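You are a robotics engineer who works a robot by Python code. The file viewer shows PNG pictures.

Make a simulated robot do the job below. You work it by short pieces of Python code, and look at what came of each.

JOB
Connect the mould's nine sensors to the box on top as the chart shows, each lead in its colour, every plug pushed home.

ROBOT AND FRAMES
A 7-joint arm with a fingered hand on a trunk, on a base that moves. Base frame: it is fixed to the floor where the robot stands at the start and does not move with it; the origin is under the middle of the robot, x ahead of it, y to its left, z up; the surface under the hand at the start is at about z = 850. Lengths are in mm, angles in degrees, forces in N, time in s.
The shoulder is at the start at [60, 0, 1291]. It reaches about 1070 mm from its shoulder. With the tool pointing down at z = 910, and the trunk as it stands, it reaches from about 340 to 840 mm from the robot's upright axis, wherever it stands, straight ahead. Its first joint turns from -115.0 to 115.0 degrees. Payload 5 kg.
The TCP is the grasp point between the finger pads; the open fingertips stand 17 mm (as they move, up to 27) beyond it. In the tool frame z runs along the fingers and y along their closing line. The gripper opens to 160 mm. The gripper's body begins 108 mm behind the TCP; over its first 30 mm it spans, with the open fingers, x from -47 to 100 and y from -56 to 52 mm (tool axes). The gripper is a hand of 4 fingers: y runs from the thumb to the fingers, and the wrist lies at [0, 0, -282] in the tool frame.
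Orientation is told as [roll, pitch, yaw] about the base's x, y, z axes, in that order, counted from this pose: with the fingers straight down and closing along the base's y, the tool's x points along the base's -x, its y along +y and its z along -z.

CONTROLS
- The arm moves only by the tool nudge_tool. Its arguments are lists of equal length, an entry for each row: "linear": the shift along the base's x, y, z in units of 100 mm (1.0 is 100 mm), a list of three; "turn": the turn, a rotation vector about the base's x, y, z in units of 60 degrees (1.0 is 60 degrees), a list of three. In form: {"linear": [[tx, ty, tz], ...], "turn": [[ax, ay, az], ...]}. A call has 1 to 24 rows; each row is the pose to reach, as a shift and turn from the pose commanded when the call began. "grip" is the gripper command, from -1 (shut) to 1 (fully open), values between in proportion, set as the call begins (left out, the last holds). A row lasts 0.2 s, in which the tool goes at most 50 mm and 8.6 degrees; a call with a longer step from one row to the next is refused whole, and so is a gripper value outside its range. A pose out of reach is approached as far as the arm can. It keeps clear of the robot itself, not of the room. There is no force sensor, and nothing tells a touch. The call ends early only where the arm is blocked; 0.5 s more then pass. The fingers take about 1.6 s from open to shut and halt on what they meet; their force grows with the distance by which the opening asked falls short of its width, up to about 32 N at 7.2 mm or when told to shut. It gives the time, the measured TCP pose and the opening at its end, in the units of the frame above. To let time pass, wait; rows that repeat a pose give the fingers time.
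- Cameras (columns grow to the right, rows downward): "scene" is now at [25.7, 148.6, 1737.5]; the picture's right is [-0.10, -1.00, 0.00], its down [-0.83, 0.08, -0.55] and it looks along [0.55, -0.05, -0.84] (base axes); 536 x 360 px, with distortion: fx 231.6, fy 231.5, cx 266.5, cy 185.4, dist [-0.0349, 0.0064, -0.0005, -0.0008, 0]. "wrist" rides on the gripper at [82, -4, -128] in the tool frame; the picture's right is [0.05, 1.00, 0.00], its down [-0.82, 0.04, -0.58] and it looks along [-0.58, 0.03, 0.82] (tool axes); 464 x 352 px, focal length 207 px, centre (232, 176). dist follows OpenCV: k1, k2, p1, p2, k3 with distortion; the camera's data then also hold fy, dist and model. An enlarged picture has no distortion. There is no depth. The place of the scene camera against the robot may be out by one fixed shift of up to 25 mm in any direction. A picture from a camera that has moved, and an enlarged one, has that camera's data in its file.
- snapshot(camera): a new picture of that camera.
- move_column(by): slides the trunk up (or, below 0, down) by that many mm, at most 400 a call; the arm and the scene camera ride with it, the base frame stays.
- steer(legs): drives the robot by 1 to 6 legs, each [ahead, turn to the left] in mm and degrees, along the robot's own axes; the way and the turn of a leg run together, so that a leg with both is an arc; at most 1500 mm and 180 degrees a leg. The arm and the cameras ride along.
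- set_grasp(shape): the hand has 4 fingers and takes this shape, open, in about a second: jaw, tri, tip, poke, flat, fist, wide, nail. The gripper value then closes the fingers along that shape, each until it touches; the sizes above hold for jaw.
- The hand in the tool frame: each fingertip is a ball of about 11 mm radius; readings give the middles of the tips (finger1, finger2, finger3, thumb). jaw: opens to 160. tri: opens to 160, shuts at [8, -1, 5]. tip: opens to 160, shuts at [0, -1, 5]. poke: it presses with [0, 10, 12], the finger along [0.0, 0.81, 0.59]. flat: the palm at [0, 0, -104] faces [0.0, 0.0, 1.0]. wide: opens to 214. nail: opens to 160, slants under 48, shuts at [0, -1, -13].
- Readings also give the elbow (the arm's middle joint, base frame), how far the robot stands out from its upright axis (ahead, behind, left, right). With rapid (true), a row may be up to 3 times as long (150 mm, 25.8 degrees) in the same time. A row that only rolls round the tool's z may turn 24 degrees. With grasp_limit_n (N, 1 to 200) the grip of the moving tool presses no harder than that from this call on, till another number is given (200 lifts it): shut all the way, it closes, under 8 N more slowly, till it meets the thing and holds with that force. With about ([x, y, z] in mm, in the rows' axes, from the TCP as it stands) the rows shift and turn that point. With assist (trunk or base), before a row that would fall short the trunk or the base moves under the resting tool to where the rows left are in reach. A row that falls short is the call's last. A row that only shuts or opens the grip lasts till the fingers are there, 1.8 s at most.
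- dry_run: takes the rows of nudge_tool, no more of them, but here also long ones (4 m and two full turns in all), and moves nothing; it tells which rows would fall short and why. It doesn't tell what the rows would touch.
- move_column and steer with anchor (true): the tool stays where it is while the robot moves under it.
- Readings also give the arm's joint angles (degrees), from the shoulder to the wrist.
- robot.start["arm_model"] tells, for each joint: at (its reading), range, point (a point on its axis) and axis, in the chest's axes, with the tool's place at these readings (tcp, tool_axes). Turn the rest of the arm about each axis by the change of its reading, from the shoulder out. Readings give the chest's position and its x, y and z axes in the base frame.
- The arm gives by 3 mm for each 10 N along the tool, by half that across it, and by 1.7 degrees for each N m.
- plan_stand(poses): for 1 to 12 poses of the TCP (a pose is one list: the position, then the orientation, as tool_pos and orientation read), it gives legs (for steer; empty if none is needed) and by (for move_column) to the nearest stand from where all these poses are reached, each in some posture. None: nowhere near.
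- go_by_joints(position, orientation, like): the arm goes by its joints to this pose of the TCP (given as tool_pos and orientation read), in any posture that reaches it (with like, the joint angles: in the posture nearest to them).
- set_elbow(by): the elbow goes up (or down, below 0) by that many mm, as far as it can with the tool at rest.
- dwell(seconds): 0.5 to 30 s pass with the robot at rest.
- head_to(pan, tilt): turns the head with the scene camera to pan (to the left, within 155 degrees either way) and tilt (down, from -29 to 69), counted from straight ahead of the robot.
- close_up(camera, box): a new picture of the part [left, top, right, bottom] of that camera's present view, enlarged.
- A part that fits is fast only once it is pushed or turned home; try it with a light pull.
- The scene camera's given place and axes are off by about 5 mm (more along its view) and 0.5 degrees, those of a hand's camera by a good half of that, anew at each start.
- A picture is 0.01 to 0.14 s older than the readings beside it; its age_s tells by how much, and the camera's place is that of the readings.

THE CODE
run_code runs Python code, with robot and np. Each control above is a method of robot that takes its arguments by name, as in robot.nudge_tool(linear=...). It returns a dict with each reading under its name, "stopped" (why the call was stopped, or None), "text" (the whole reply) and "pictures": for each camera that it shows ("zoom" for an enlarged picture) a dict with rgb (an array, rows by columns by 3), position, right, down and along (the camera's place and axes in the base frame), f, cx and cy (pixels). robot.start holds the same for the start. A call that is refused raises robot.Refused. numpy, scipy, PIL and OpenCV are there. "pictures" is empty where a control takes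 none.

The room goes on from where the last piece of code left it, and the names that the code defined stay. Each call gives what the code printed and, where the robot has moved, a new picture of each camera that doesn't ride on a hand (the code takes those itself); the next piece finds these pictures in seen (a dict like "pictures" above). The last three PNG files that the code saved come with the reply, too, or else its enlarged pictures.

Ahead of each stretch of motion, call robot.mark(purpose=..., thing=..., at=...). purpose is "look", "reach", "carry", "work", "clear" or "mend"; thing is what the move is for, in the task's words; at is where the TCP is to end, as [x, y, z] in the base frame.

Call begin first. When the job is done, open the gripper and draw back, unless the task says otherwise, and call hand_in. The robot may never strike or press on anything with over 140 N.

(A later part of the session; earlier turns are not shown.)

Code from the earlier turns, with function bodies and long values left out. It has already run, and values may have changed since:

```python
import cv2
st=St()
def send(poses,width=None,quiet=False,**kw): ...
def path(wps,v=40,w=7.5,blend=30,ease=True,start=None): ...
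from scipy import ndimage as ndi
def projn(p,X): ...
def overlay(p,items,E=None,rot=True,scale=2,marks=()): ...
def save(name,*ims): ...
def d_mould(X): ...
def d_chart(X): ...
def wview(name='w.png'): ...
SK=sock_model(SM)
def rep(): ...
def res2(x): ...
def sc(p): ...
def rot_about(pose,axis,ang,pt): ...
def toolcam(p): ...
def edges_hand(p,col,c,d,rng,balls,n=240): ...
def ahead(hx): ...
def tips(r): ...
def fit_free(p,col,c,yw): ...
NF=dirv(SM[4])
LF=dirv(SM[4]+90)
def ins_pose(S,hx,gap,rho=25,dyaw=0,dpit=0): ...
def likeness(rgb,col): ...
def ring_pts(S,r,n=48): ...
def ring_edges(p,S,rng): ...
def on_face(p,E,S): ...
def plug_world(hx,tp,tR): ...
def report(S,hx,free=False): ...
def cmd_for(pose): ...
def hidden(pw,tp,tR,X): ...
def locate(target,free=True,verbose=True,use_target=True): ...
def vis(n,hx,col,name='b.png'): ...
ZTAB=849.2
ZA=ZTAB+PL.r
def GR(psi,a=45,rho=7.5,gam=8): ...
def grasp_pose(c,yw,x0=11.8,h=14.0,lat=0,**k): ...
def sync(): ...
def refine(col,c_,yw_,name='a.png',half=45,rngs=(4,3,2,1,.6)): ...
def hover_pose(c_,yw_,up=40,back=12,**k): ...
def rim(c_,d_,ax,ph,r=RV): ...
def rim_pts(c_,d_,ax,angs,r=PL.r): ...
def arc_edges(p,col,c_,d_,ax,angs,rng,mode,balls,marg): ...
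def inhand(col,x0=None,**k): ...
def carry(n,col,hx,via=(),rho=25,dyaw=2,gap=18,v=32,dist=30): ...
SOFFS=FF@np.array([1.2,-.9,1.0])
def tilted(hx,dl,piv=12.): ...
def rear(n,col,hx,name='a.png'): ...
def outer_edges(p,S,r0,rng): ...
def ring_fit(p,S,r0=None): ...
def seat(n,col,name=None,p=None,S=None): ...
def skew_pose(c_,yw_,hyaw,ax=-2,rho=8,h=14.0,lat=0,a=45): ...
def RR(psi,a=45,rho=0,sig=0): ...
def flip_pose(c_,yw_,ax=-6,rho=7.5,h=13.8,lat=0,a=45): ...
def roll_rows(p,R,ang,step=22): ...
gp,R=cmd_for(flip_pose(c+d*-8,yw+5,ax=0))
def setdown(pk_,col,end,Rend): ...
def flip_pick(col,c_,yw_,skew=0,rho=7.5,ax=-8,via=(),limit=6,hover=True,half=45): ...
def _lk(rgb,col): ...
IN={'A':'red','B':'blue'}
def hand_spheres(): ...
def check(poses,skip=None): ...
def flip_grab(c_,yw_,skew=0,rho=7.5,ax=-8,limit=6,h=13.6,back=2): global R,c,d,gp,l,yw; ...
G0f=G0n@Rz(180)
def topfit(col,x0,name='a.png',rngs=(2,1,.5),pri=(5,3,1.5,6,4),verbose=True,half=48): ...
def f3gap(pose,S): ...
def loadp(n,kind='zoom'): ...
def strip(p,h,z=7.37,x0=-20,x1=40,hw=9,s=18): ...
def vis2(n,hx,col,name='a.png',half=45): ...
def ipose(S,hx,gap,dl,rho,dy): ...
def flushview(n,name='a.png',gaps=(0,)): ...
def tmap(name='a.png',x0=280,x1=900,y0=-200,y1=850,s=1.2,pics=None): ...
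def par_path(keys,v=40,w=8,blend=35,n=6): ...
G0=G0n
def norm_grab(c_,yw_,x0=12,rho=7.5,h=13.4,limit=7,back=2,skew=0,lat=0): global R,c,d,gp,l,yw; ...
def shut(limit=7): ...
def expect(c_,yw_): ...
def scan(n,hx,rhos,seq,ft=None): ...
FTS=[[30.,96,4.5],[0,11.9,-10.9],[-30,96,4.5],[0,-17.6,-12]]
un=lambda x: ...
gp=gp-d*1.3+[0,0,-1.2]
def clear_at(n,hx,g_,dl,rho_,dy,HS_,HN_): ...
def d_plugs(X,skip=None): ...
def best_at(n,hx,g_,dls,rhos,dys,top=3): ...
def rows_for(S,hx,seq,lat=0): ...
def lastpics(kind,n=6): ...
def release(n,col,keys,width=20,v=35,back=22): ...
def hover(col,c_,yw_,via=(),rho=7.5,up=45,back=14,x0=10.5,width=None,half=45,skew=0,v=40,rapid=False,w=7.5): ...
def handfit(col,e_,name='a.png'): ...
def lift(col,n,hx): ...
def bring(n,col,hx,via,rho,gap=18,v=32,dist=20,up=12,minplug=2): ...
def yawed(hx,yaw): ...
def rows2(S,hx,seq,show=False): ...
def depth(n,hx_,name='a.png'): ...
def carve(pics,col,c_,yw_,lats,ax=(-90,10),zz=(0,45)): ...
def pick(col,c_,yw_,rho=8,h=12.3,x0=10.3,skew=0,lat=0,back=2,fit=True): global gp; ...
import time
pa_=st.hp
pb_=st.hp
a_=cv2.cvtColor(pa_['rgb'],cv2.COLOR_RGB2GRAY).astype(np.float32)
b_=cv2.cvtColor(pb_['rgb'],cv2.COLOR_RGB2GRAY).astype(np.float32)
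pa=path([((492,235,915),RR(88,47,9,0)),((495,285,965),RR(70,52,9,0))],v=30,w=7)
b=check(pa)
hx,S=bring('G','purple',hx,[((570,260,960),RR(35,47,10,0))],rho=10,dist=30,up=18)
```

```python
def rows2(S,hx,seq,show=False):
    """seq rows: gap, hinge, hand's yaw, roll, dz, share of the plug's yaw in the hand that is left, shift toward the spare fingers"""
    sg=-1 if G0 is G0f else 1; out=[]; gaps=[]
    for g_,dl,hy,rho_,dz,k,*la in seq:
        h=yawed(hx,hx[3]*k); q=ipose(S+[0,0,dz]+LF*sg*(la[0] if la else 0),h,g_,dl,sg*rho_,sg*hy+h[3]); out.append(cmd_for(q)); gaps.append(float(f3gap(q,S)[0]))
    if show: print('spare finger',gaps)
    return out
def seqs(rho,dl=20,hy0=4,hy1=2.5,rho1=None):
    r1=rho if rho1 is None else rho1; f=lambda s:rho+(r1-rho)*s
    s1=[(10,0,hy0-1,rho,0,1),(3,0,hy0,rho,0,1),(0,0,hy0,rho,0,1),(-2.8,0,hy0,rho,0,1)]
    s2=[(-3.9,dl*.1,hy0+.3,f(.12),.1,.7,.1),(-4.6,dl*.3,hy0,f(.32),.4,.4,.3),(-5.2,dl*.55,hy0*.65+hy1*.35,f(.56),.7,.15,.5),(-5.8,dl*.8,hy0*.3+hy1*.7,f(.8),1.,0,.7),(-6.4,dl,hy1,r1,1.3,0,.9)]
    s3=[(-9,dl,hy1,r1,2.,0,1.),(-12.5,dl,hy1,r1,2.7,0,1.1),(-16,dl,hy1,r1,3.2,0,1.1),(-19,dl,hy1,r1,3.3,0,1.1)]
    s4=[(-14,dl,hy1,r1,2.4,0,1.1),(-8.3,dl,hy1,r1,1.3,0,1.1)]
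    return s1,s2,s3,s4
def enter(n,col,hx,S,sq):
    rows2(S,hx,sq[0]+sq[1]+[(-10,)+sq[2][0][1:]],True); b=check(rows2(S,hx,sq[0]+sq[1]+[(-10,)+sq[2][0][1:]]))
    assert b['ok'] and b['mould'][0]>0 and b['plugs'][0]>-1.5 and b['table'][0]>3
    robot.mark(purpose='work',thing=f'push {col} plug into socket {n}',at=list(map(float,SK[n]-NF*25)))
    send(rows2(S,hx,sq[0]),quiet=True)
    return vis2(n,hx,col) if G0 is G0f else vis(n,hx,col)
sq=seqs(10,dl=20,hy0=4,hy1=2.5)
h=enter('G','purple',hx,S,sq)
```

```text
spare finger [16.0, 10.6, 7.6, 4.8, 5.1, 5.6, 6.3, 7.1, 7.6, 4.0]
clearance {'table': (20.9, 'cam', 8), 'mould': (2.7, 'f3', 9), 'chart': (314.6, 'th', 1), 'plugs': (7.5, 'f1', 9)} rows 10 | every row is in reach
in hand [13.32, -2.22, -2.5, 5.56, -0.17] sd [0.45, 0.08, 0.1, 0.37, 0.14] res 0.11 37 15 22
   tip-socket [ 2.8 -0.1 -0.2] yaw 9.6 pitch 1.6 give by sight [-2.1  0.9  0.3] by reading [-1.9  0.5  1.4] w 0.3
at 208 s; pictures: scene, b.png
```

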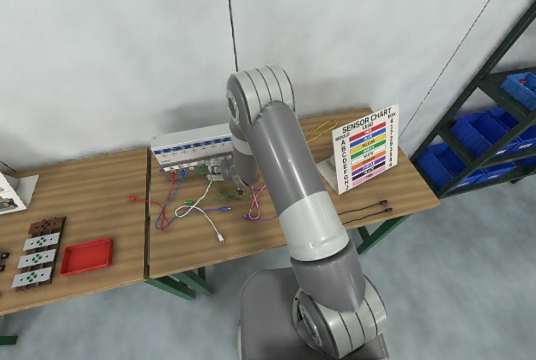

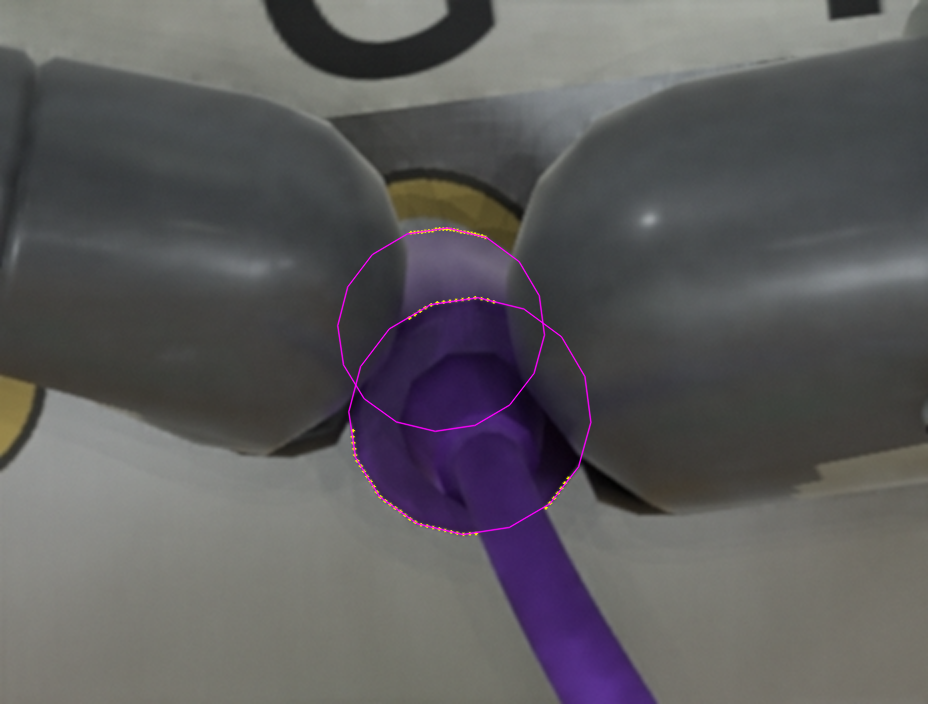

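```python
hx=h.copy()
send(rows2(S,hx,sq[1]),quiet=True); v=depth('G',hx,'b.png'); ft=st.last['fingertips']; print(ft[1][1]-ft[3][1])
if ft[1][1]-ft[3][1]>25:
    send(rows2(S,hx,sq[2]),quiet=True); v1=depth('G',hx,'a.png')
```

```text
nails from socket [-31.7  -3.   -0. ] depth 4.6 give by reading [-1.3 -2.1  0.8] w 0.2 f 9.6
28.0
   nails from socket [-25.5  -2.1   0.7] depth 10.8 give by reading [-7.7 -1.8 -1.1] w 0.2 f 3.1
at 211 s; pictures: scene, b.png, a.png
```

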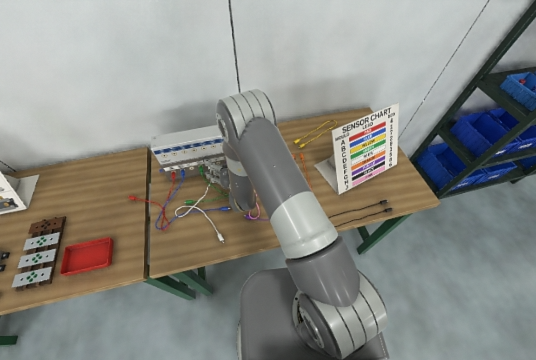

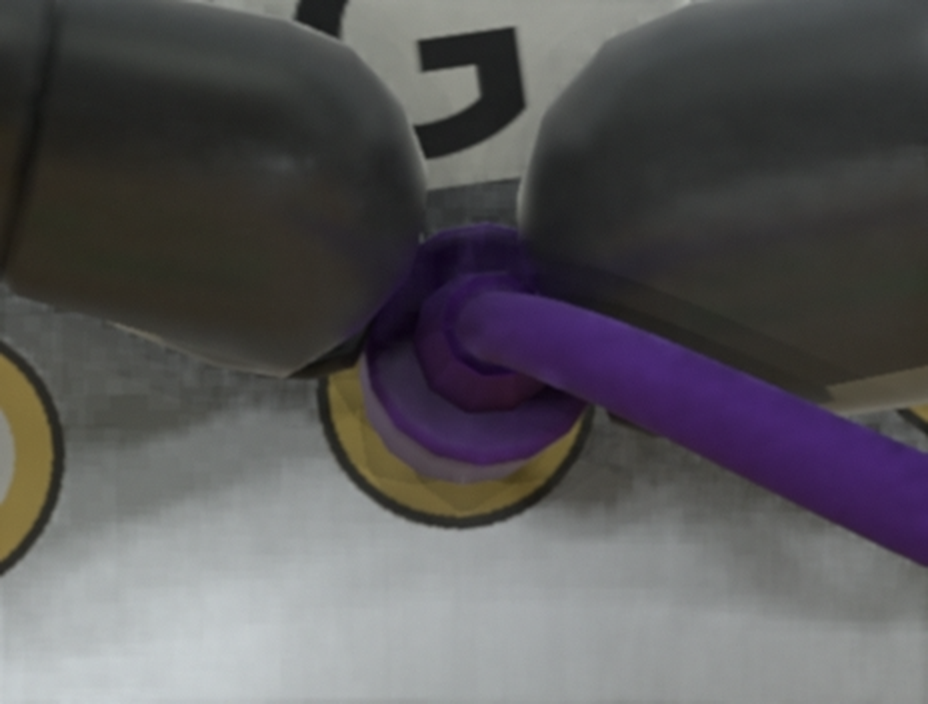

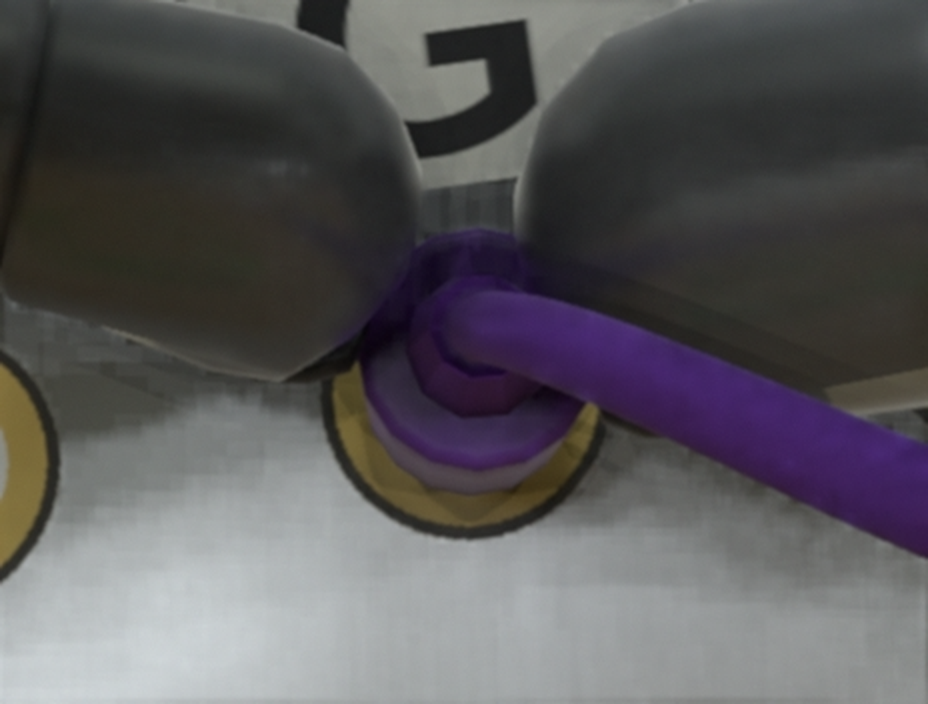

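```python
def pull(n,col,hx,S,sq):
    robot.mark(purpose='work',thing=f'light pull on {col} plug in socket {n}',at=list(map(float,SK[n]-NF*26)))
    send(rows2(S,hx,sq[3]),quiet=True); return depth(n,hx)
v2=pull('G','purple',hx,S,sq); wview()
```

```text
nails from socket [-26.   -1.8   0.5] depth 10.3 give by reading [ 2.4 -1.5  0. ] w 0.2 f 4.2
at 212 s; pictures: scene, a.png, w.png
```

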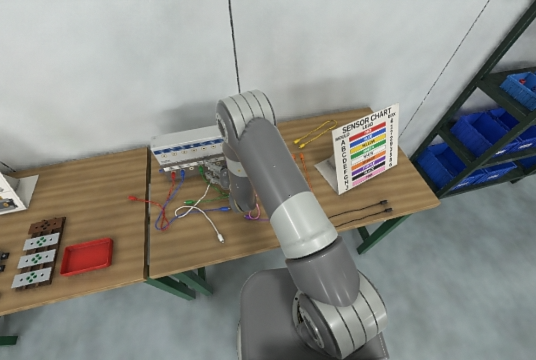

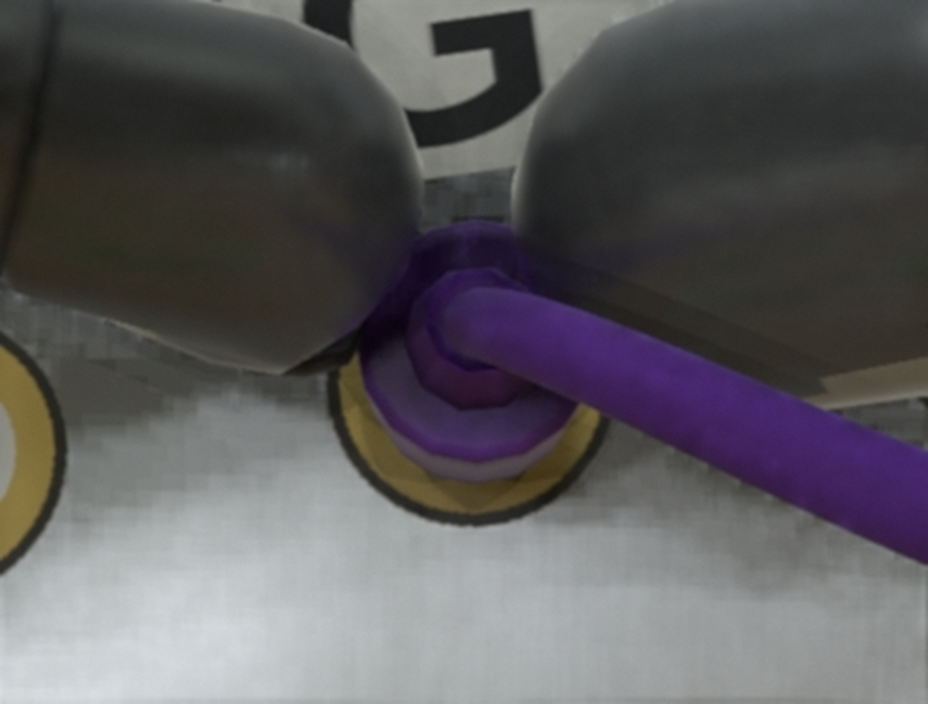

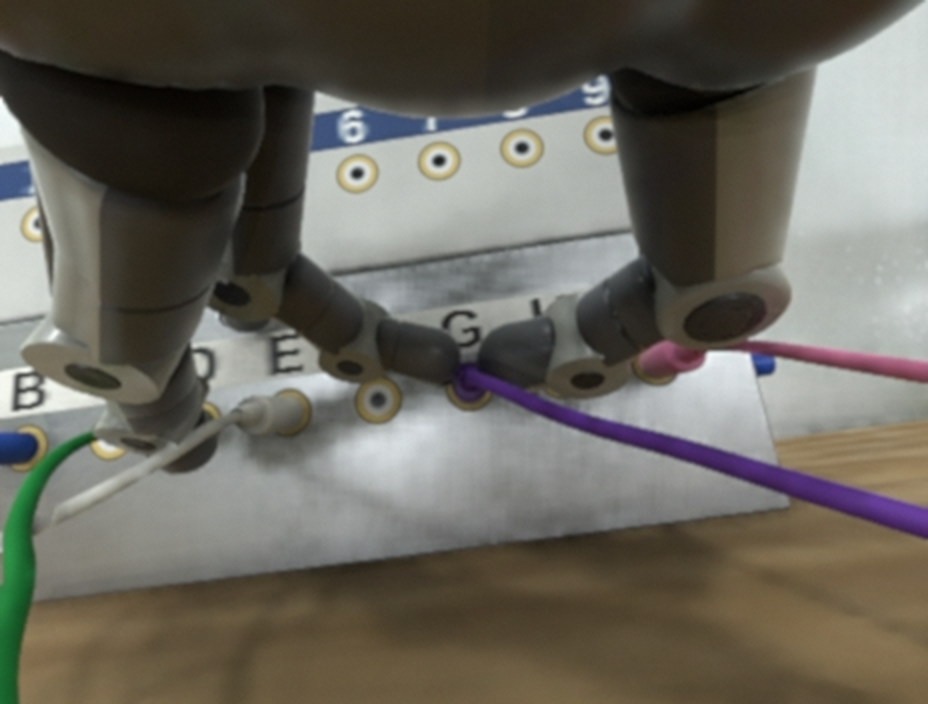

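```python
IN['G']='purple'
tmap(x0=330,x1=1050,y0=-520,y1=250,s=1.5)
```

```text
at 212 s; pictures: a.png
```

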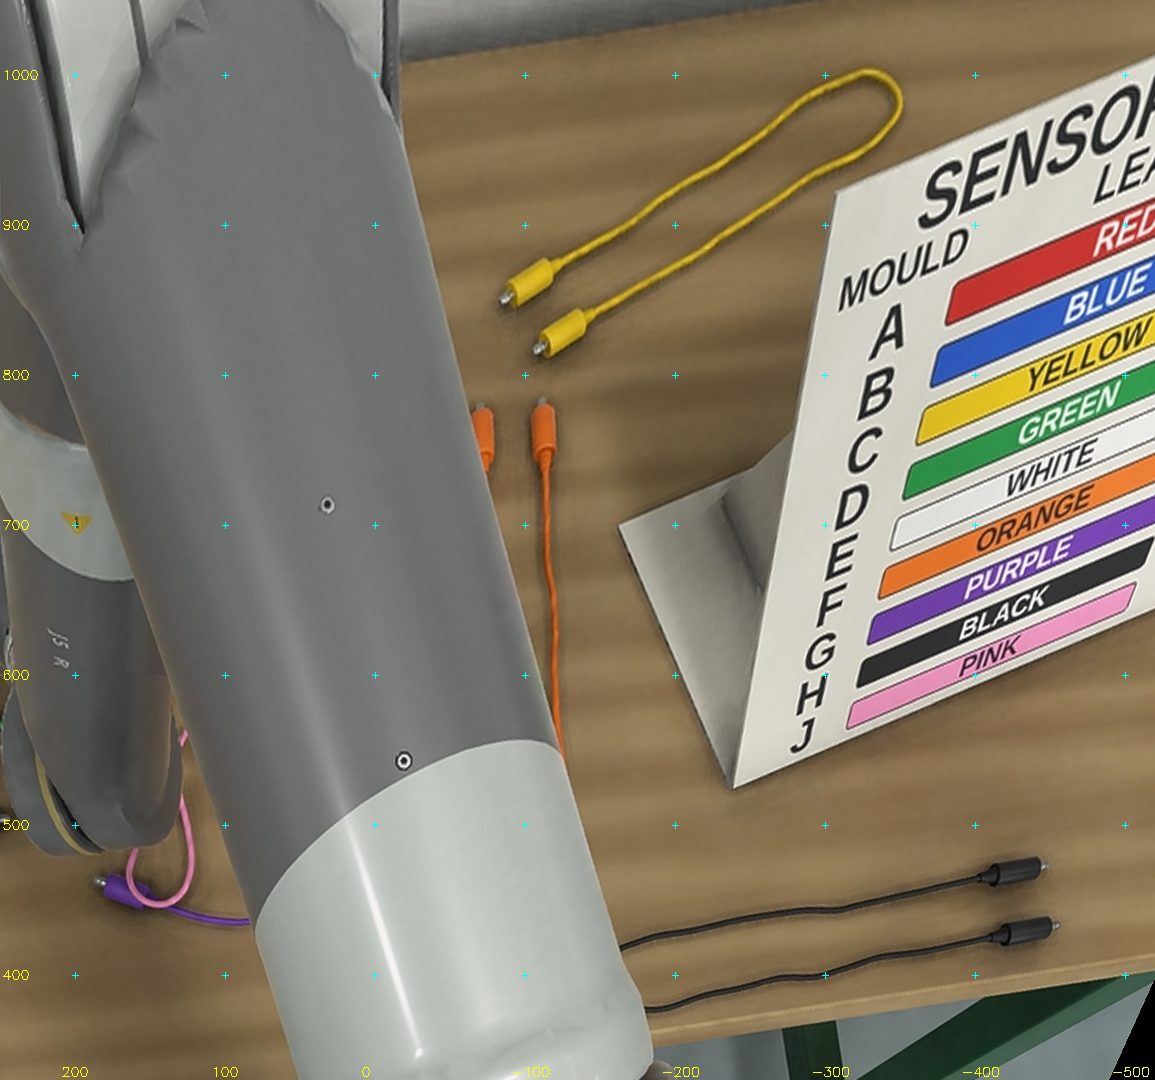

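```python
co,yo=np.array([759.5,-112,ZA]),2.5
g=grasp_pose(co,yo,x0=10.3,gam=0,rho=8); hp_=hover_pose(co,yo,up=45,back=14,x0=10.3,gam=0,rho=8)
b=check([ (np.array([650,100,980.]),RR(20,45,8,0)),hp_,g])
release('G','purple',[((640,200,985),RR(25,50,10,0)),((640,110,985),RR(30,45,8,0))],width=22)
x=seat('G','purple',name='b.png'); wview()
```

```text
clearance {'table': (-11.8, 'f1', 2), 'mould': (36.9, 'f3', 0), 'chart': (-20.2, 'th', 1), 'plugs': (32.2, 'th', 0)} rows 3 | every row is in reach
clearance {'table': (22.9, 'cam', 0), 'mould': (26.7, 'f3', 0), 'chart': (185.6, 'th', 8), 'plugs': (8.7, 'th', 0)} rows 9 | every row is in reach
t 215.7 pos [638.3, 110.1, 985.6] ori [11.1, -44.5, 22.0] w 22.7 stopped None
  cmd [640. 110. 985.] [ 11.2 -44.4  22.1] tips [[30.1, 124.4, -15.1], [0.7, 21.1, -12.0], [-30.1, 124.8, -16.0], [-0.6, -23.6, -14.4]] q [-1.1, 41.3, -3.0, 124.4, -40.9, -42.7, -50.2] elb [343.4, 4.7, 1554.7] chest [-0.3, 1.0, 1290.9]
seat G purple gap 0.89 yaw 1.4 pitch 0.5 res 0.31 97 ring ([0.02, 0.0, 10.04], 38)
at 216 s; pictures: scene, b.png, w.png
```

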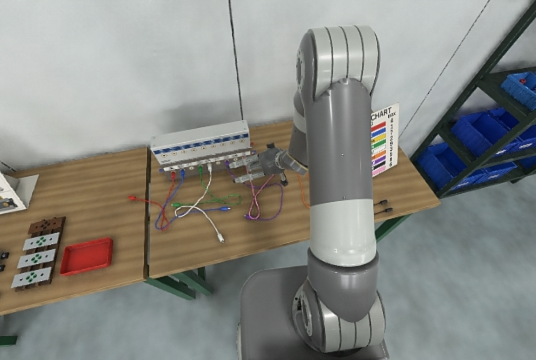

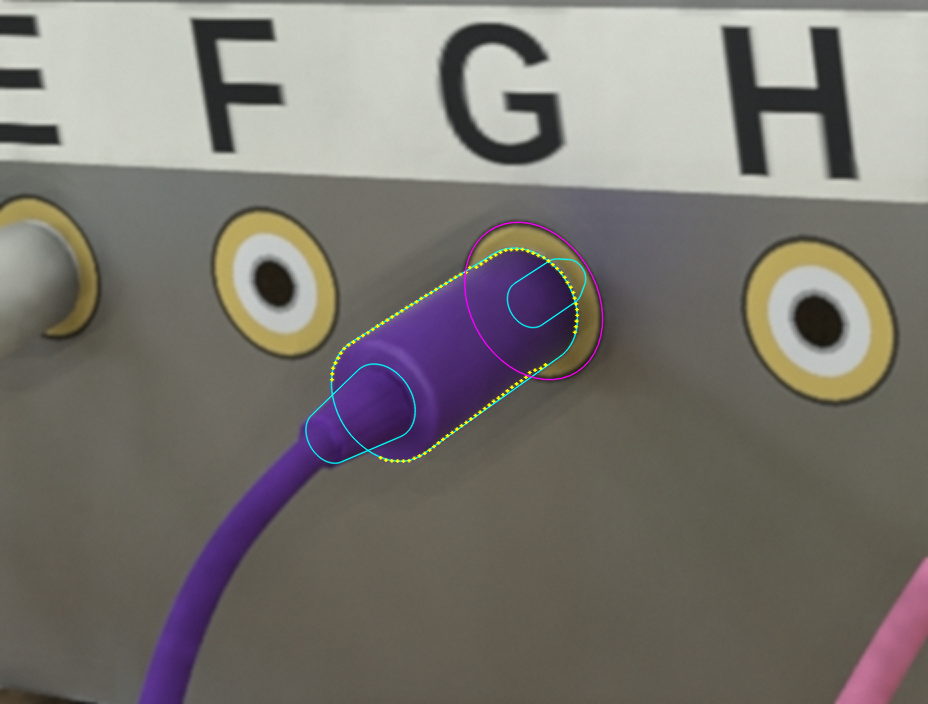

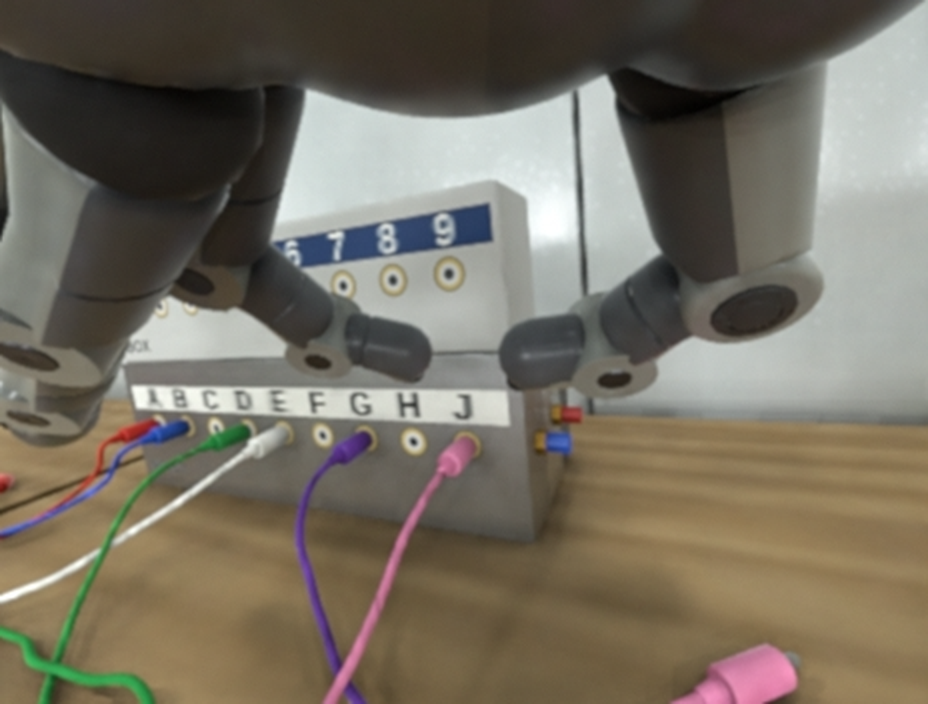

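```python
d_chart0=d_chart
CU=np.array([175,76,0.]); CU/=np.linalg.norm(CU); CV=np.array([CU[1],-CU[0],0]); C0=np.array([527,-239,ZTAB])
def seg2(P,a,b):
    a=np.array(a,float);b=np.array(b,float); t=np.clip((P-a)@(b-a)/((b-a)@(b-a)),0,1); return np.linalg.norm(P-a-t[:,None]*(b-a),axis=1)
def d_chart(X):
    v=X-C0; P=np.c_[v@CU,v[:,2]]; s=v@CV; out=lambda lo,hi:np.maximum(np.maximum(lo-s,s-hi),0)
    board=np.hypot(np.maximum(seg2(P,(0,0),(152,259))-5,0),out(0,364)); plate=np.hypot(np.maximum(seg2(P,(0,0),(191,0))-6,0),out(0,364))
    ins=(P[:,1]<259*P[:,0]/152)&(P[:,0]<191-39*P[:,1]/259); prop=np.hypot(np.where(ins,0,np.minimum(seg2(P,(191,0),(152,259)),seg2(P,(0,0),(152,259)))),out(55,309))
    return np.minimum(np.minimum(board,plate),prop)
ps=sc(loadp(lastpics('scene',3)[0],'scene'))
k=[q for q in lastpics('zoom',60) if abs(loadp(q)['position'][2]-1738)<10]; 
best=max(k,key=lambda q:-np.abs(projn(sc(loadp(q)),np.array([660,-220,920.]))[0]-[268,180]).max()); pz=sc(loadp(best))
W3=lambda u,s,z:C0+CU*u+CV*s+[0,0,z]
save('a.png',overlay(pz,[],None,rot=False,marks=[np.array([W3(0,0,0),W3(152,0,259),W3(152,364,259),W3(0,364,0)]),np.array([W3(0,0,3),W3(191,0,3),W3(191,364,3),W3(0,364,3)]),np.array([W3(0,55,3),W3(191,55,3),W3(152,55,259)])]))
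b=check([(np.array([690,-40,960.]),RR(12,45,8,0)),hp_,g])
```

```text
clearance {'table': (4.2, 'th', 2), 'mould': (66.7, 'f3', 0), 'chart': (7.2, 'palm', 1), 'plugs': (104.3, 'f1', 0)} rows 3 | every row is in reach
at 216 s; pictures: scene, a.png
```

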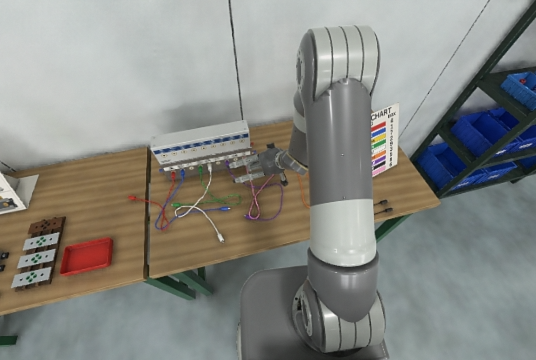

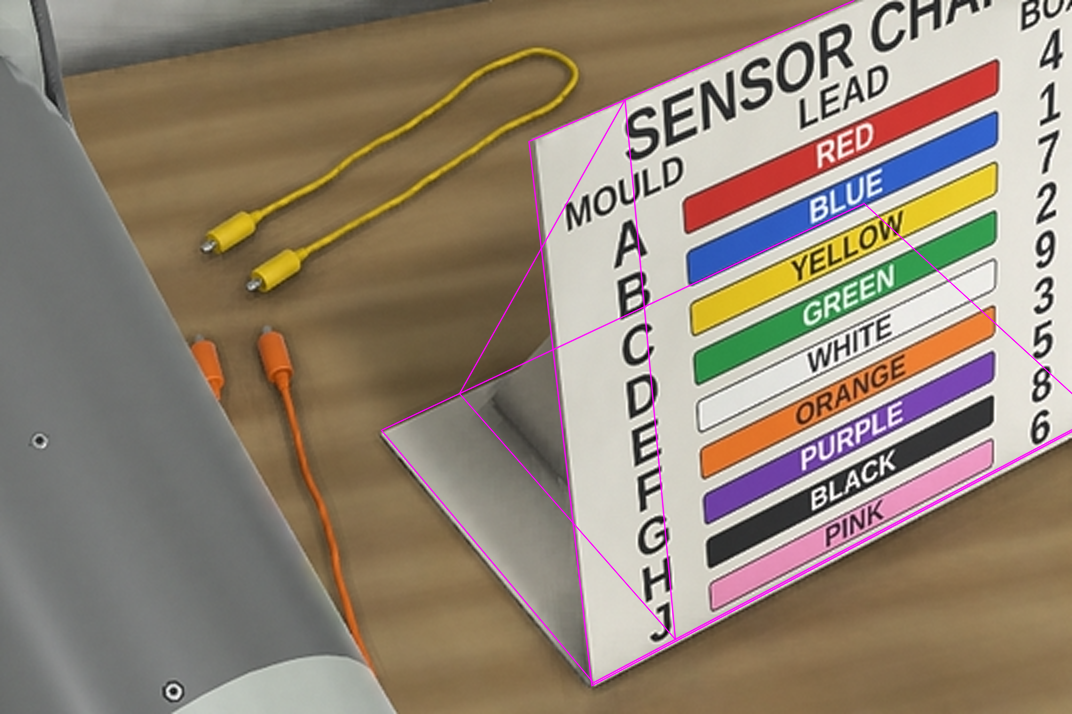

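```python
co,yo=hover('orange',co,yo,via=[((690,-20,965),RR(8,45,8,0)),((725,-92,912),RR(-2,45,8,0))],rho=8,up=38,back=10,skew=-5)
```

```text
clearance {'table': (4.2, 'th', 8), 'mould': (47.1, 'f3', 4), 'chart': (10.9, 'th', 8), 'plugs': (83.0, 'f1', 4)} rows 9 | every row is in reach
orange at [ 759.3 -111.8  856.6] 3.5 moved [-0.1  0.2  0. ] res 0.36 76 | free [-3.5  0.3  1.3] 2.9 0.27
at 218 s; pictures: scene, w.png, a.png
```

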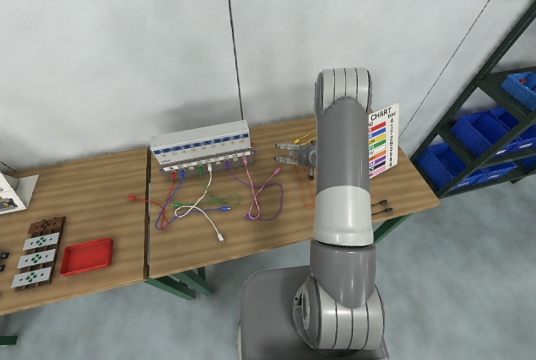

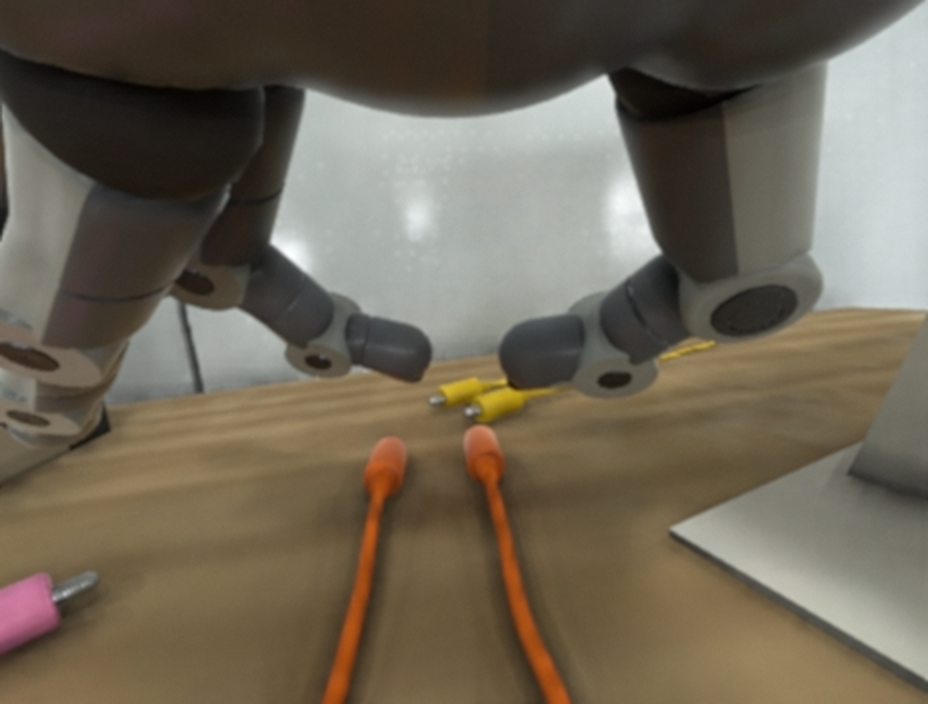

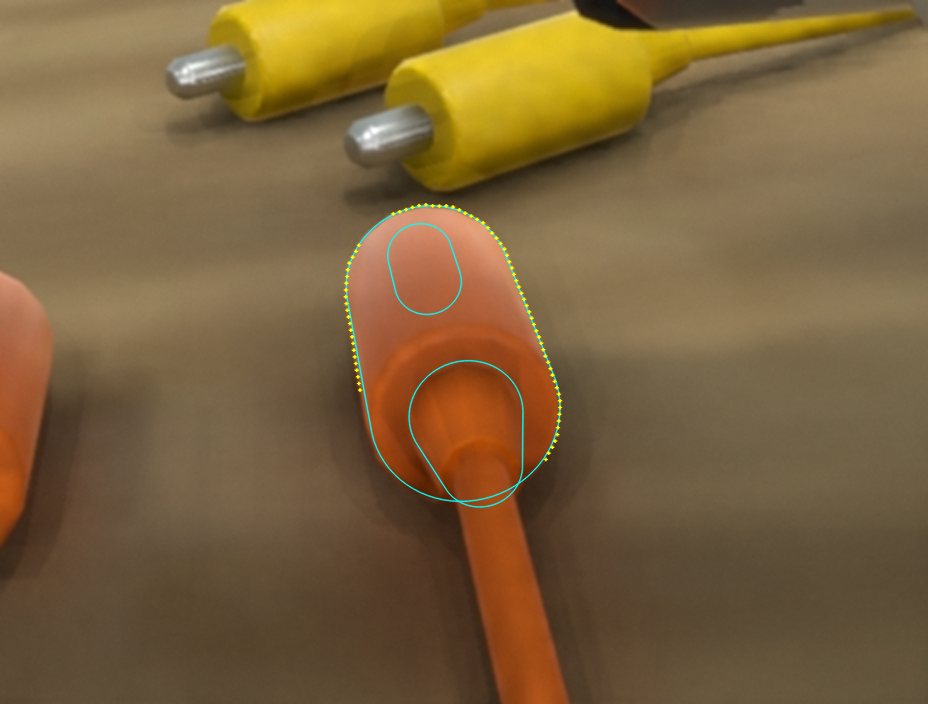

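```python
likeness0=likeness
def likeness(rgb,col):
    if col!='orange': return likeness0(rgb,col)
    x=cv2.GaussianBlur(rgb.astype(np.float32),(0,0),.7)+6; Rr,G,B=x[...,0],x[...,1],x[...,2]; sg=lambda t:1/(1+np.exp(-np.clip(t/.035,-30,30))); rg=np.log(Rr/G); gb=np.log(G/B)
    return np.maximum(sg(rg-.24)*sg(np.log(Rr/128)),sg(rg-.62))*sg(gb-.05)
co,yo=refine('orange',co,yo,name='c.png')
b=check([grasp_pose(co,yo-1,x0=10.3,h=25,gam=0,rho=8),grasp_pose(co,yo-1,x0=10.3,gam=0,rho=8)])
if b['chart'][0]>7: hx=pick('orange',co,yo,rho=8,skew=-1)
```

```text
orange at [ 759.2 -111.8  856.6] 3.2 moved [-0.1  0.1  0. ] res 0.47 101 | free [-1.4  0.1  0.6] 3.1 0.31
clearance {'table': (4.2, 'th', 1), 'mould': (83.4, 'f3', 0), 'chart': (12.4, 'th', 1), 'plugs': (132.0, 'f1', 0)} rows 2 | every row is in reach
clearance {'table': (1.6, 'th', 4), 'mould': (83.4, 'f3', 0), 'chart': (9.9, 'th', 4), 'plugs': (130.2, 'f1', 0)} rows 5 | every row is in reach
off [-0.2  0.4  2.7] rot [0.16, 0.07, -0.09]
tips [[-40.8, 129.6, 16.3], [-19.7, 24.3, 20.2], [1.1, 123.2, 59.1], [-21.3, -20.3, 16.6]]
before closing: expected [11.2 -4.3 -0.6  1.  -0.1] seen [10.9 -4.2  0.4  1.1  0.1] 0.36 84
off [-0.9  1.6  2.9] rot [0.82, 0.16, 0.19]
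tips [[-36.8, 123.0, 11.1], [-19.3, 16.5, 19.0], [11.0, 105.1, 45.5], [-20.6, -13.4, 16.2]]
w 6.3
in hand [10.19, -3.1, 0.44, 1.41, -0.28] sd [0.4, 0.08, 0.08, 0.36, 0.14] res 0.21 42 15 19
at 221 s; pictures: scene, a.png, b.png, c.png
```

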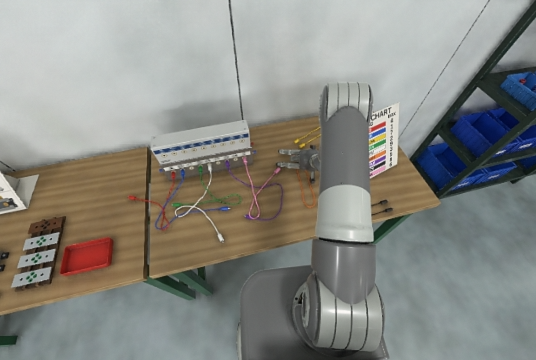

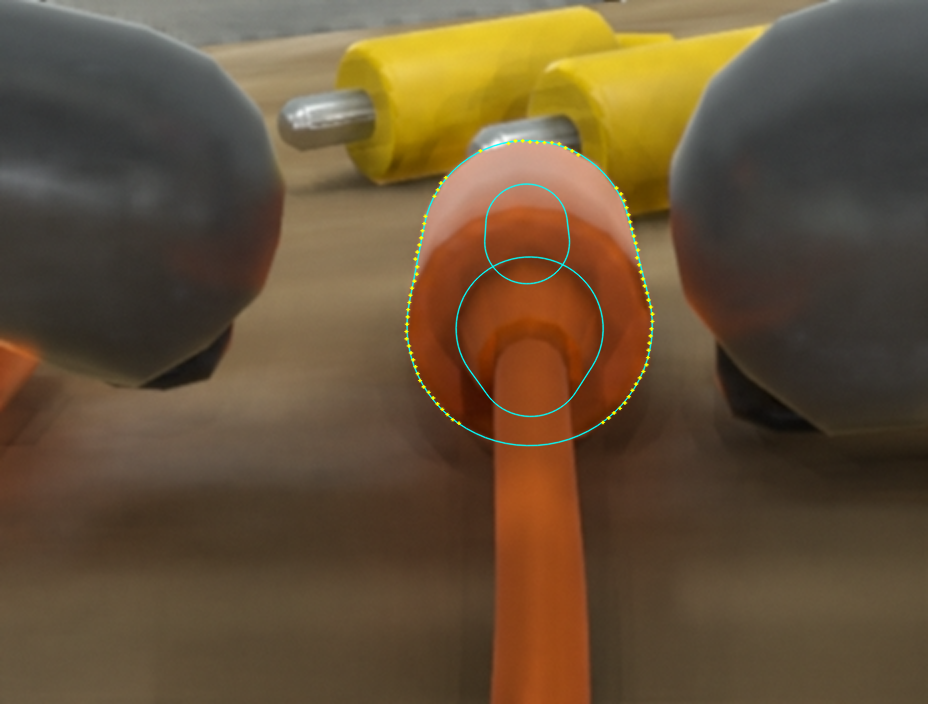

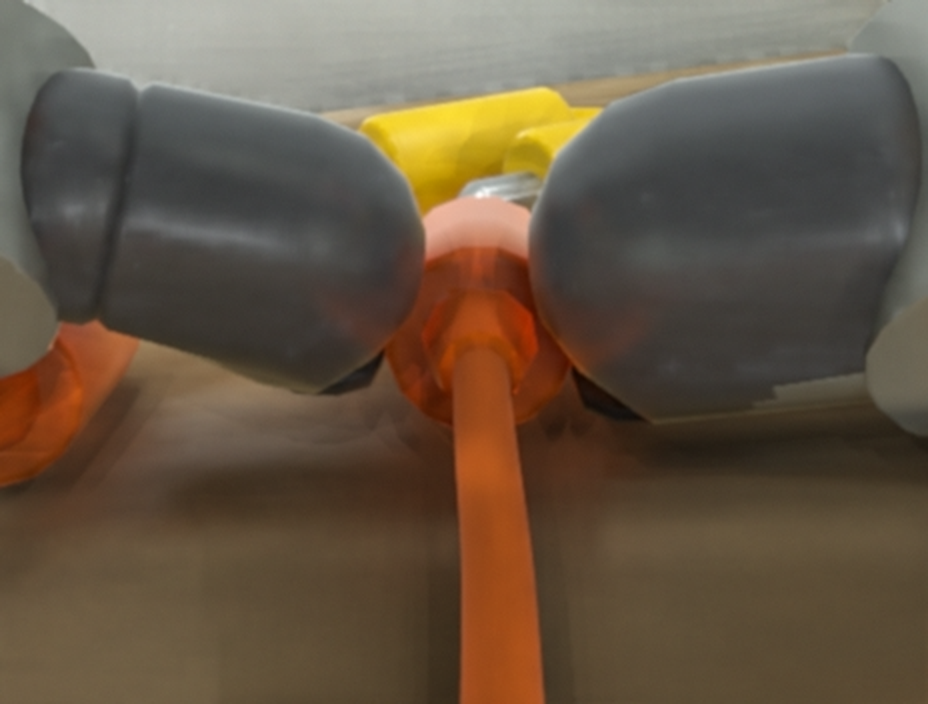

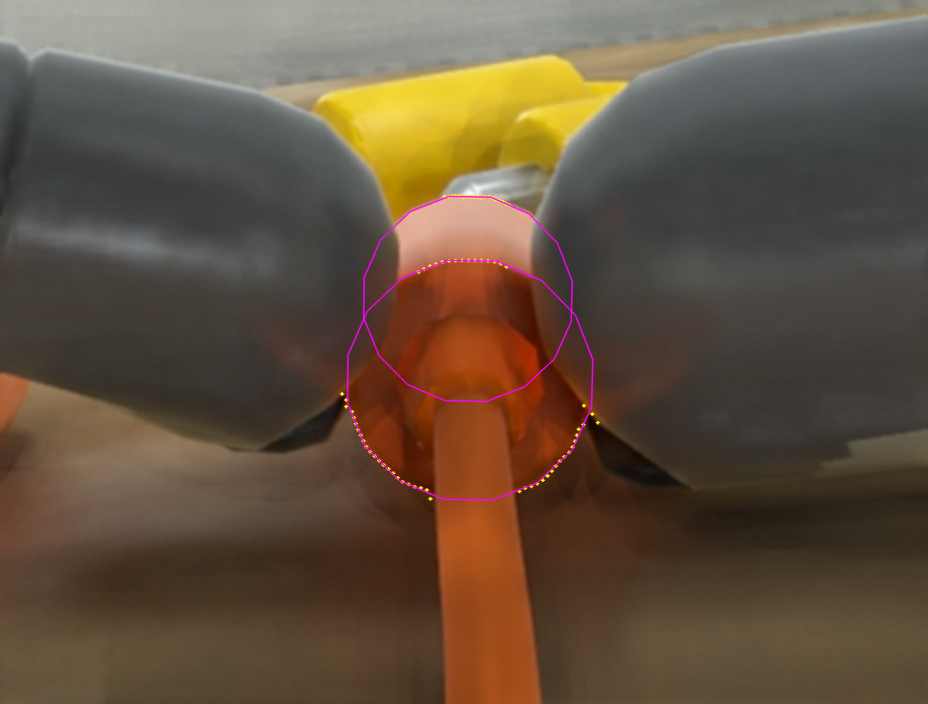

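```python
robot.mark(purpose='carry',thing='orange plug to socket F',at=list(map(float,SK['F']-NF*35)))
send([(gp+[0,1,8],R),(gp+[0,4,15],R),(gp+[-2,12,24],R),(gp+[-6,26,34],R)],width=0,grasp_limit_n=200,quiet=True); print('w',st.last['width'],st.last['fingertips'])
hx=inhand('orange',hx)
scan('F',hx,(-12,-9,-6,-3),[(0,0,4),(-4,2,4),(-5.2,12,3.3),(-10,20,2.5),(-10,24,2.5)],FTS)
```

```text
w 4.4 [[29.4, 102.4, 1.3], [0.1, 11.7, -10.9], [-30.2, 96.4, 3.6], [-0.1, -18.4, -13.2]]
in hand [11.9, -2.74, -0.2, 1.27, 0.29] sd [0.4, 0.04, 0.08, 0.2, 0.13] res 0.09 44 16 31
-12 ['1.1f2/3.9', '-2.5f2/0.5', '-2.3f2/1.8', '-6.3f2/-0.9', '-5.8f2/0.9']
-9 ['1.4f3/3.9', '-1.8f2/0.5', '-2.1f2/1.8', '-6.3f2/-0.9', '-5.8f2/0.9']
-6 ['2.5f3/3.9', '-0.7f2/0.5', '-1.6f2/1.8', '-6.1f2/-0.9', '-5.8f2/0.9']
-3 ['2.7th/3.9', '0.5f2/0.5', '-1.0th/1.8', '-5.3f2/-0.9', '-5.4f2/0.9']
at 222 s; pictures: scene, a.png
```

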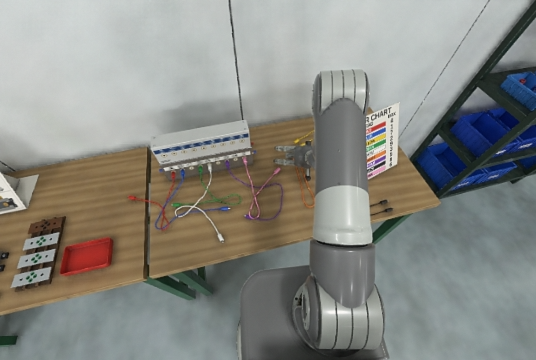

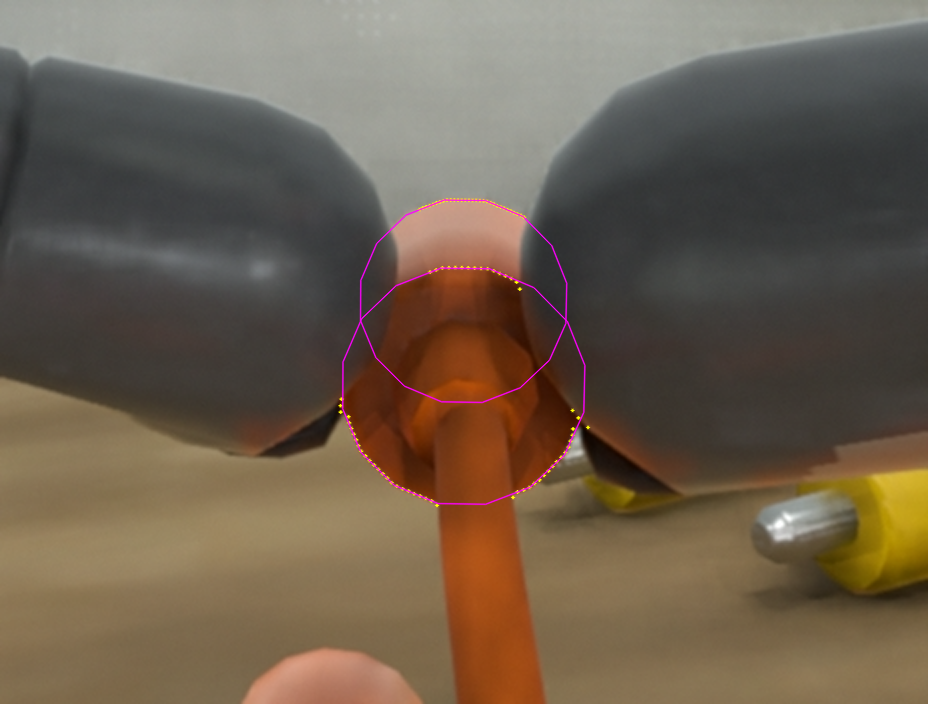

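```python
keep=st.last; st.last=dict(keep); st.last['fingertips']=FTS; HS_,HN_=hand_spheres(); st.last=keep
h0=yawed(hx,0)
def clr(n,h_,g_,dl,rho_,dy):
    sg=-1 if G0 is G0f else 1
    p,Rr=ipose(SK[n]+SOFFS,h_,g_,dl,rho_*sg,dy*sg); X=p+HS_[:,:3]@Rr.T; dd=d_plugs(X,n)-HS_[:,3]
    o={k:round(float(dd[HN_==k].min()),1) for k in('f1','f2','f3','th')}; o['m']=round(float((d_mould(X)-HS_[:,3]).min()),1); o['t']=round(float((X[:,2]-HS_[:,3]).min()-ZTAB),1); return o
for rho_ in(-6,-3,0,3,35,40,45,50,55,60,70,80):
    print(rho_,clr('F',h0,-10,0,rho_,9),clr('F',h0,-10,12,rho_,5),clr('F',h0,-10,22,rho_,3))
```

```text
-6 {'f1': 25.9, 'f2': -0.7, 'f3': 1.4, 'th': -2.1, 'm': 4.6, 't': 21.0} {'f1': 24.6, 'f2': -3.8, 'f3': 4.8, 'th': -1.3, 'm': 2.1, 't': 17.1} {'f1': 24.8, 'f2': -4.8, 'f3': 7.1, 'th': -3.3, 'm': 2.9, 't': 14.9}
-3 {'f1': 23.1, 'f2': 0.7, 'f3': 3.5, 'th': -3.9, 'm': 4.6, 't': 25.6} {'f1': 21.2, 'f2': -2.7, 'f3': 7.4, 'th': -3.2, 'm': 2.1, 't': 21.9} {'f1': 21.1, 'f2': -4.3, 'f3': 9.9, 'th': -5.2, 'm': 2.9, 't': 15.6}
0 {'f1': 20.1, 'f2': 2.3, 'f3': 6.3, 'th': -5.7, 'm': 4.6, 't': 30.2} {'f1': 18.1, 'f2': -1.3, 'f3': 10.5, 'th': -5.0, 'm': 2.1, 't': 26.8} {'f1': 17.6, 'f2': -3.4, 'f3': 13.2, 'th': -6.8, 'm': 2.9, 't': 15.0}
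3 {'f1': 17.4, 'f2': 3.9, 'f3': 9.6, 'th': -7.2, 'm': 4.6, 't': 35.0} {'f1': 15.2, 'f2': 0.3, 'f3': 13.9, 'th': -6.9, 'm': 2.1, 't': 31.8} {'f1': 14.3, 'f2': -2.2, 'f3': 16.7, 'th': -8.2, 'm': 2.9, 't': 14.5}
35 {'f1': 25.3, 'f2': 20.3, 'f3': 52.9, 'th': -6.3, 'm': 4.6, 't': 36.2} {'f1': 21.8, 'f2': 17.3, 'f3': 57.5, 'th': -1.9, 'm': 2.1, 't': 32.2} {'f1': 18.9, 'f2': 15.1, 'f3': 60.4, 'th': 1.0, 'm': 2.9, 't': 14.5}
40 {'f1': 31.1, 'f2': 21.9, 'f3': 59.8, 'th': -3.9, 'm': 4.6, 't': 30.8} {'f1': 27.7, 'f2': 19.0, 'f3': 64.3, 'th': 0.6, 'm': 2.1, 't': 26.2} {'f1': 25.0, 'f2': 16.8, 'f3': 66.5, 'th': 4.0, 'm': 2.9, 't': 15.3}
45 {'f1': 37.3, 'f2': 23.4, 'f3': 64.3, 'th': -1.4, 'm': 4.6, 't': 23.7} {'f1': 33.8, 'f2': 20.7, 'f3': 67.8, 'th': 2.5, 'm': 2.1, 't': 20.0} {'f1': 31.6, 'f2': 18.5, 'f3': 70.0, 'th': 5.8, 'm': 2.9, 't': 15.5}
50 {'f1': 43.7, 'f2': 23.5, 'f3': 67.8, 'th': 1.1, 'm': 4.6, 't': 16.8} {'f1': 40.2, 'f2': 22.3, 'f3': 71.3, 'th': 4.6, 'm': 2.1, 't': 13.9} {'f1': 38.3, 'f2': 20.2, 'f3': 73.4, 'th': 7.7, 'm': 2.9, 't': 10.2}
55 {'f1': 50.1, 'f2': 22.6, 'f3': 71.3, 'th': 3.8, 'm': 4.6, 't': 10.2} {'f1': 46.8, 'f2': 23.4, 'f3': 74.7, 'th': 6.8, 'm': 2.1, 't': 8.1} {'f1': 45.1, 'f2': 21.4, 'f3': 76.9, 'th': 9.7, 'm': 2.9, 't': 5.1}
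60 {'f1': 56.4, 'f2': 21.6, 'f3': 74.7, 'th': 6.4, 'm': 4.6, 't': 3.8} {'f1': 53.4, 'f2': 24.4, 'f3': 78.2, 'th': 9.1, 'm': 2.1, 't': 2.6} {'f1': 52.0, 'f2': 22.5, 'f3': 80.4, 'th': 11.7, 'm': 2.9, 't': 0.3}
70 {'f1': 65.5, 'f2': 19.6, 'f3': 69.7, 'th': 10.2, 'm': 4.6, 't': -7.8} {'f1': 65.7, 'f2': 22.9, 'f3': 74.2, 'th': 12.3, 'm': 2.1, 't': -7.4} {'f1': 65.6, 'f2': 24.7, 'f3': 78.3, 'th': 14.5, 'm': 2.9, 't': -8.1}
80 {'f1': 71.9, 'f2': 17.7, 'f3': 59.0, 'th': 14.1, 'm': 4.6, 't': -17.8} {'f1': 72.4, 'f2': 20.8, 'f3': 68.4, 'th': 15.6, 'm': 2.1, 't': -15.6} {'f1': 72.8, 'f2': 23.1, 'f3': 72.7, 'th': 17.4, 'm': 2.9, 't': -14.8}
at 222 s; pictures: none, as the robot has not moved
```

```python
def spheres_for(ft):
    keep=st.last; st.last=dict(keep); st.last['fingertips']=ft; r=hand_spheres(); st.last=keep; return r
for nm,f3 in(('95',[-30,95,4.3]),('104',[-30,104,1]),('114',[-30,114,-5])):
    HS_,HN_=spheres_for([[30,f3[1],f3[2]],[0.1,11.9,-11],f3,[-.1,-18.2,-12.8]]); res=[]
    for dl in range(-9,19,3):
        for rho_ in np.arange(-8,1,1.):
            for dy in range(0,11):
                o=clr('F',h0,-9.5,dl,rho_,dy); res.append((min(o['f2'],o['th'],o['f3'],o['m']),dl,rho_,dy,o))
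    res.sort(key=lambda r:-r[0]); print(nm); [print('  ',r) for r in res[:4]]
```

```text
95
   (-0.4, -6, np.float64(-6.0), 9, {'f1': 25.6, 'f2': -0.4, 'f3': -0.4, 'th': -0.4, 'm': 3.3, 't': 23.4})
   (-0.5, -9, np.float64(-5.0), 8, {'f1': 23.7, 'f2': -0.4, 'f3': -0.1, 'th': -0.5, 'm': 0.9, 't': 25.9})
   (-0.6, 3, np.float64(-8.0), 10, {'f1': 28.9, 'f2': -0.2, 'f3': -0.4, 'th': -0.6, 'm': 7.7, 't': 17.4})
   (-0.7, -9, np.float64(-5.0), 9, {'f1': 24.7, 'f2': 0.3, 'f3': -0.4, 'th': -0.7, 'm': 2.5, 't': 26.0})
104
   (-0.1, -6, np.float64(-7.0), 10, {'f1': 30.3, 'f2': -0.1, 'f3': 7.7, 'th': 0.1, 'm': 8.6, 't': 23.5})
   (-0.2, -9, np.float64(-7.0), 10, {'f1': 30.1, 'f2': -0.2, 'f3': 7.5, 'th': 0.5, 'm': 7.7, 't': 24.8})
   (-0.2, -9, np.float64(-6.0), 10, {'f1': 29.5, 'f2': 0.4, 'f3': 7.8, 'th': -0.2, 'm': 7.7, 't': 26.4})
   (-0.3, -9, np.float64(-6.0), 9, {'f1': 28.5, 'f2': -0.3, 'f3': 8.2, 'th': -0.0, 'm': 5.8, 't': 26.3})
114
   (-0.1, -6, np.float64(-7.0), 10, {'f1': 35.2, 'f2': -0.1, 'f3': 17.5, 'th': 0.1, 'm': 14.0, 't': 27.1})
   (-0.2, -9, np.float64(-7.0), 10, {'f1': 34.9, 'f2': -0.2, 'f3': 17.3, 'th': 0.5, 'm': 12.9, 't': 28.5})
   (-0.2, -9, np.float64(-6.0), 10, {'f1': 34.4, 'f2': 0.4, 'f3': 17.9, 'th': -0.2, 'm': 12.9, 't': 30.3})
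   (-0.3, -9, np.float64(-6.0), 9, {'f1': 33.5, 'f2': -0.3, 'f3': 18.4, 'th': -0.0, 'm': 10.9, 't': 30.2})
at 222 s; pictures: none, as the robot has not moved
```

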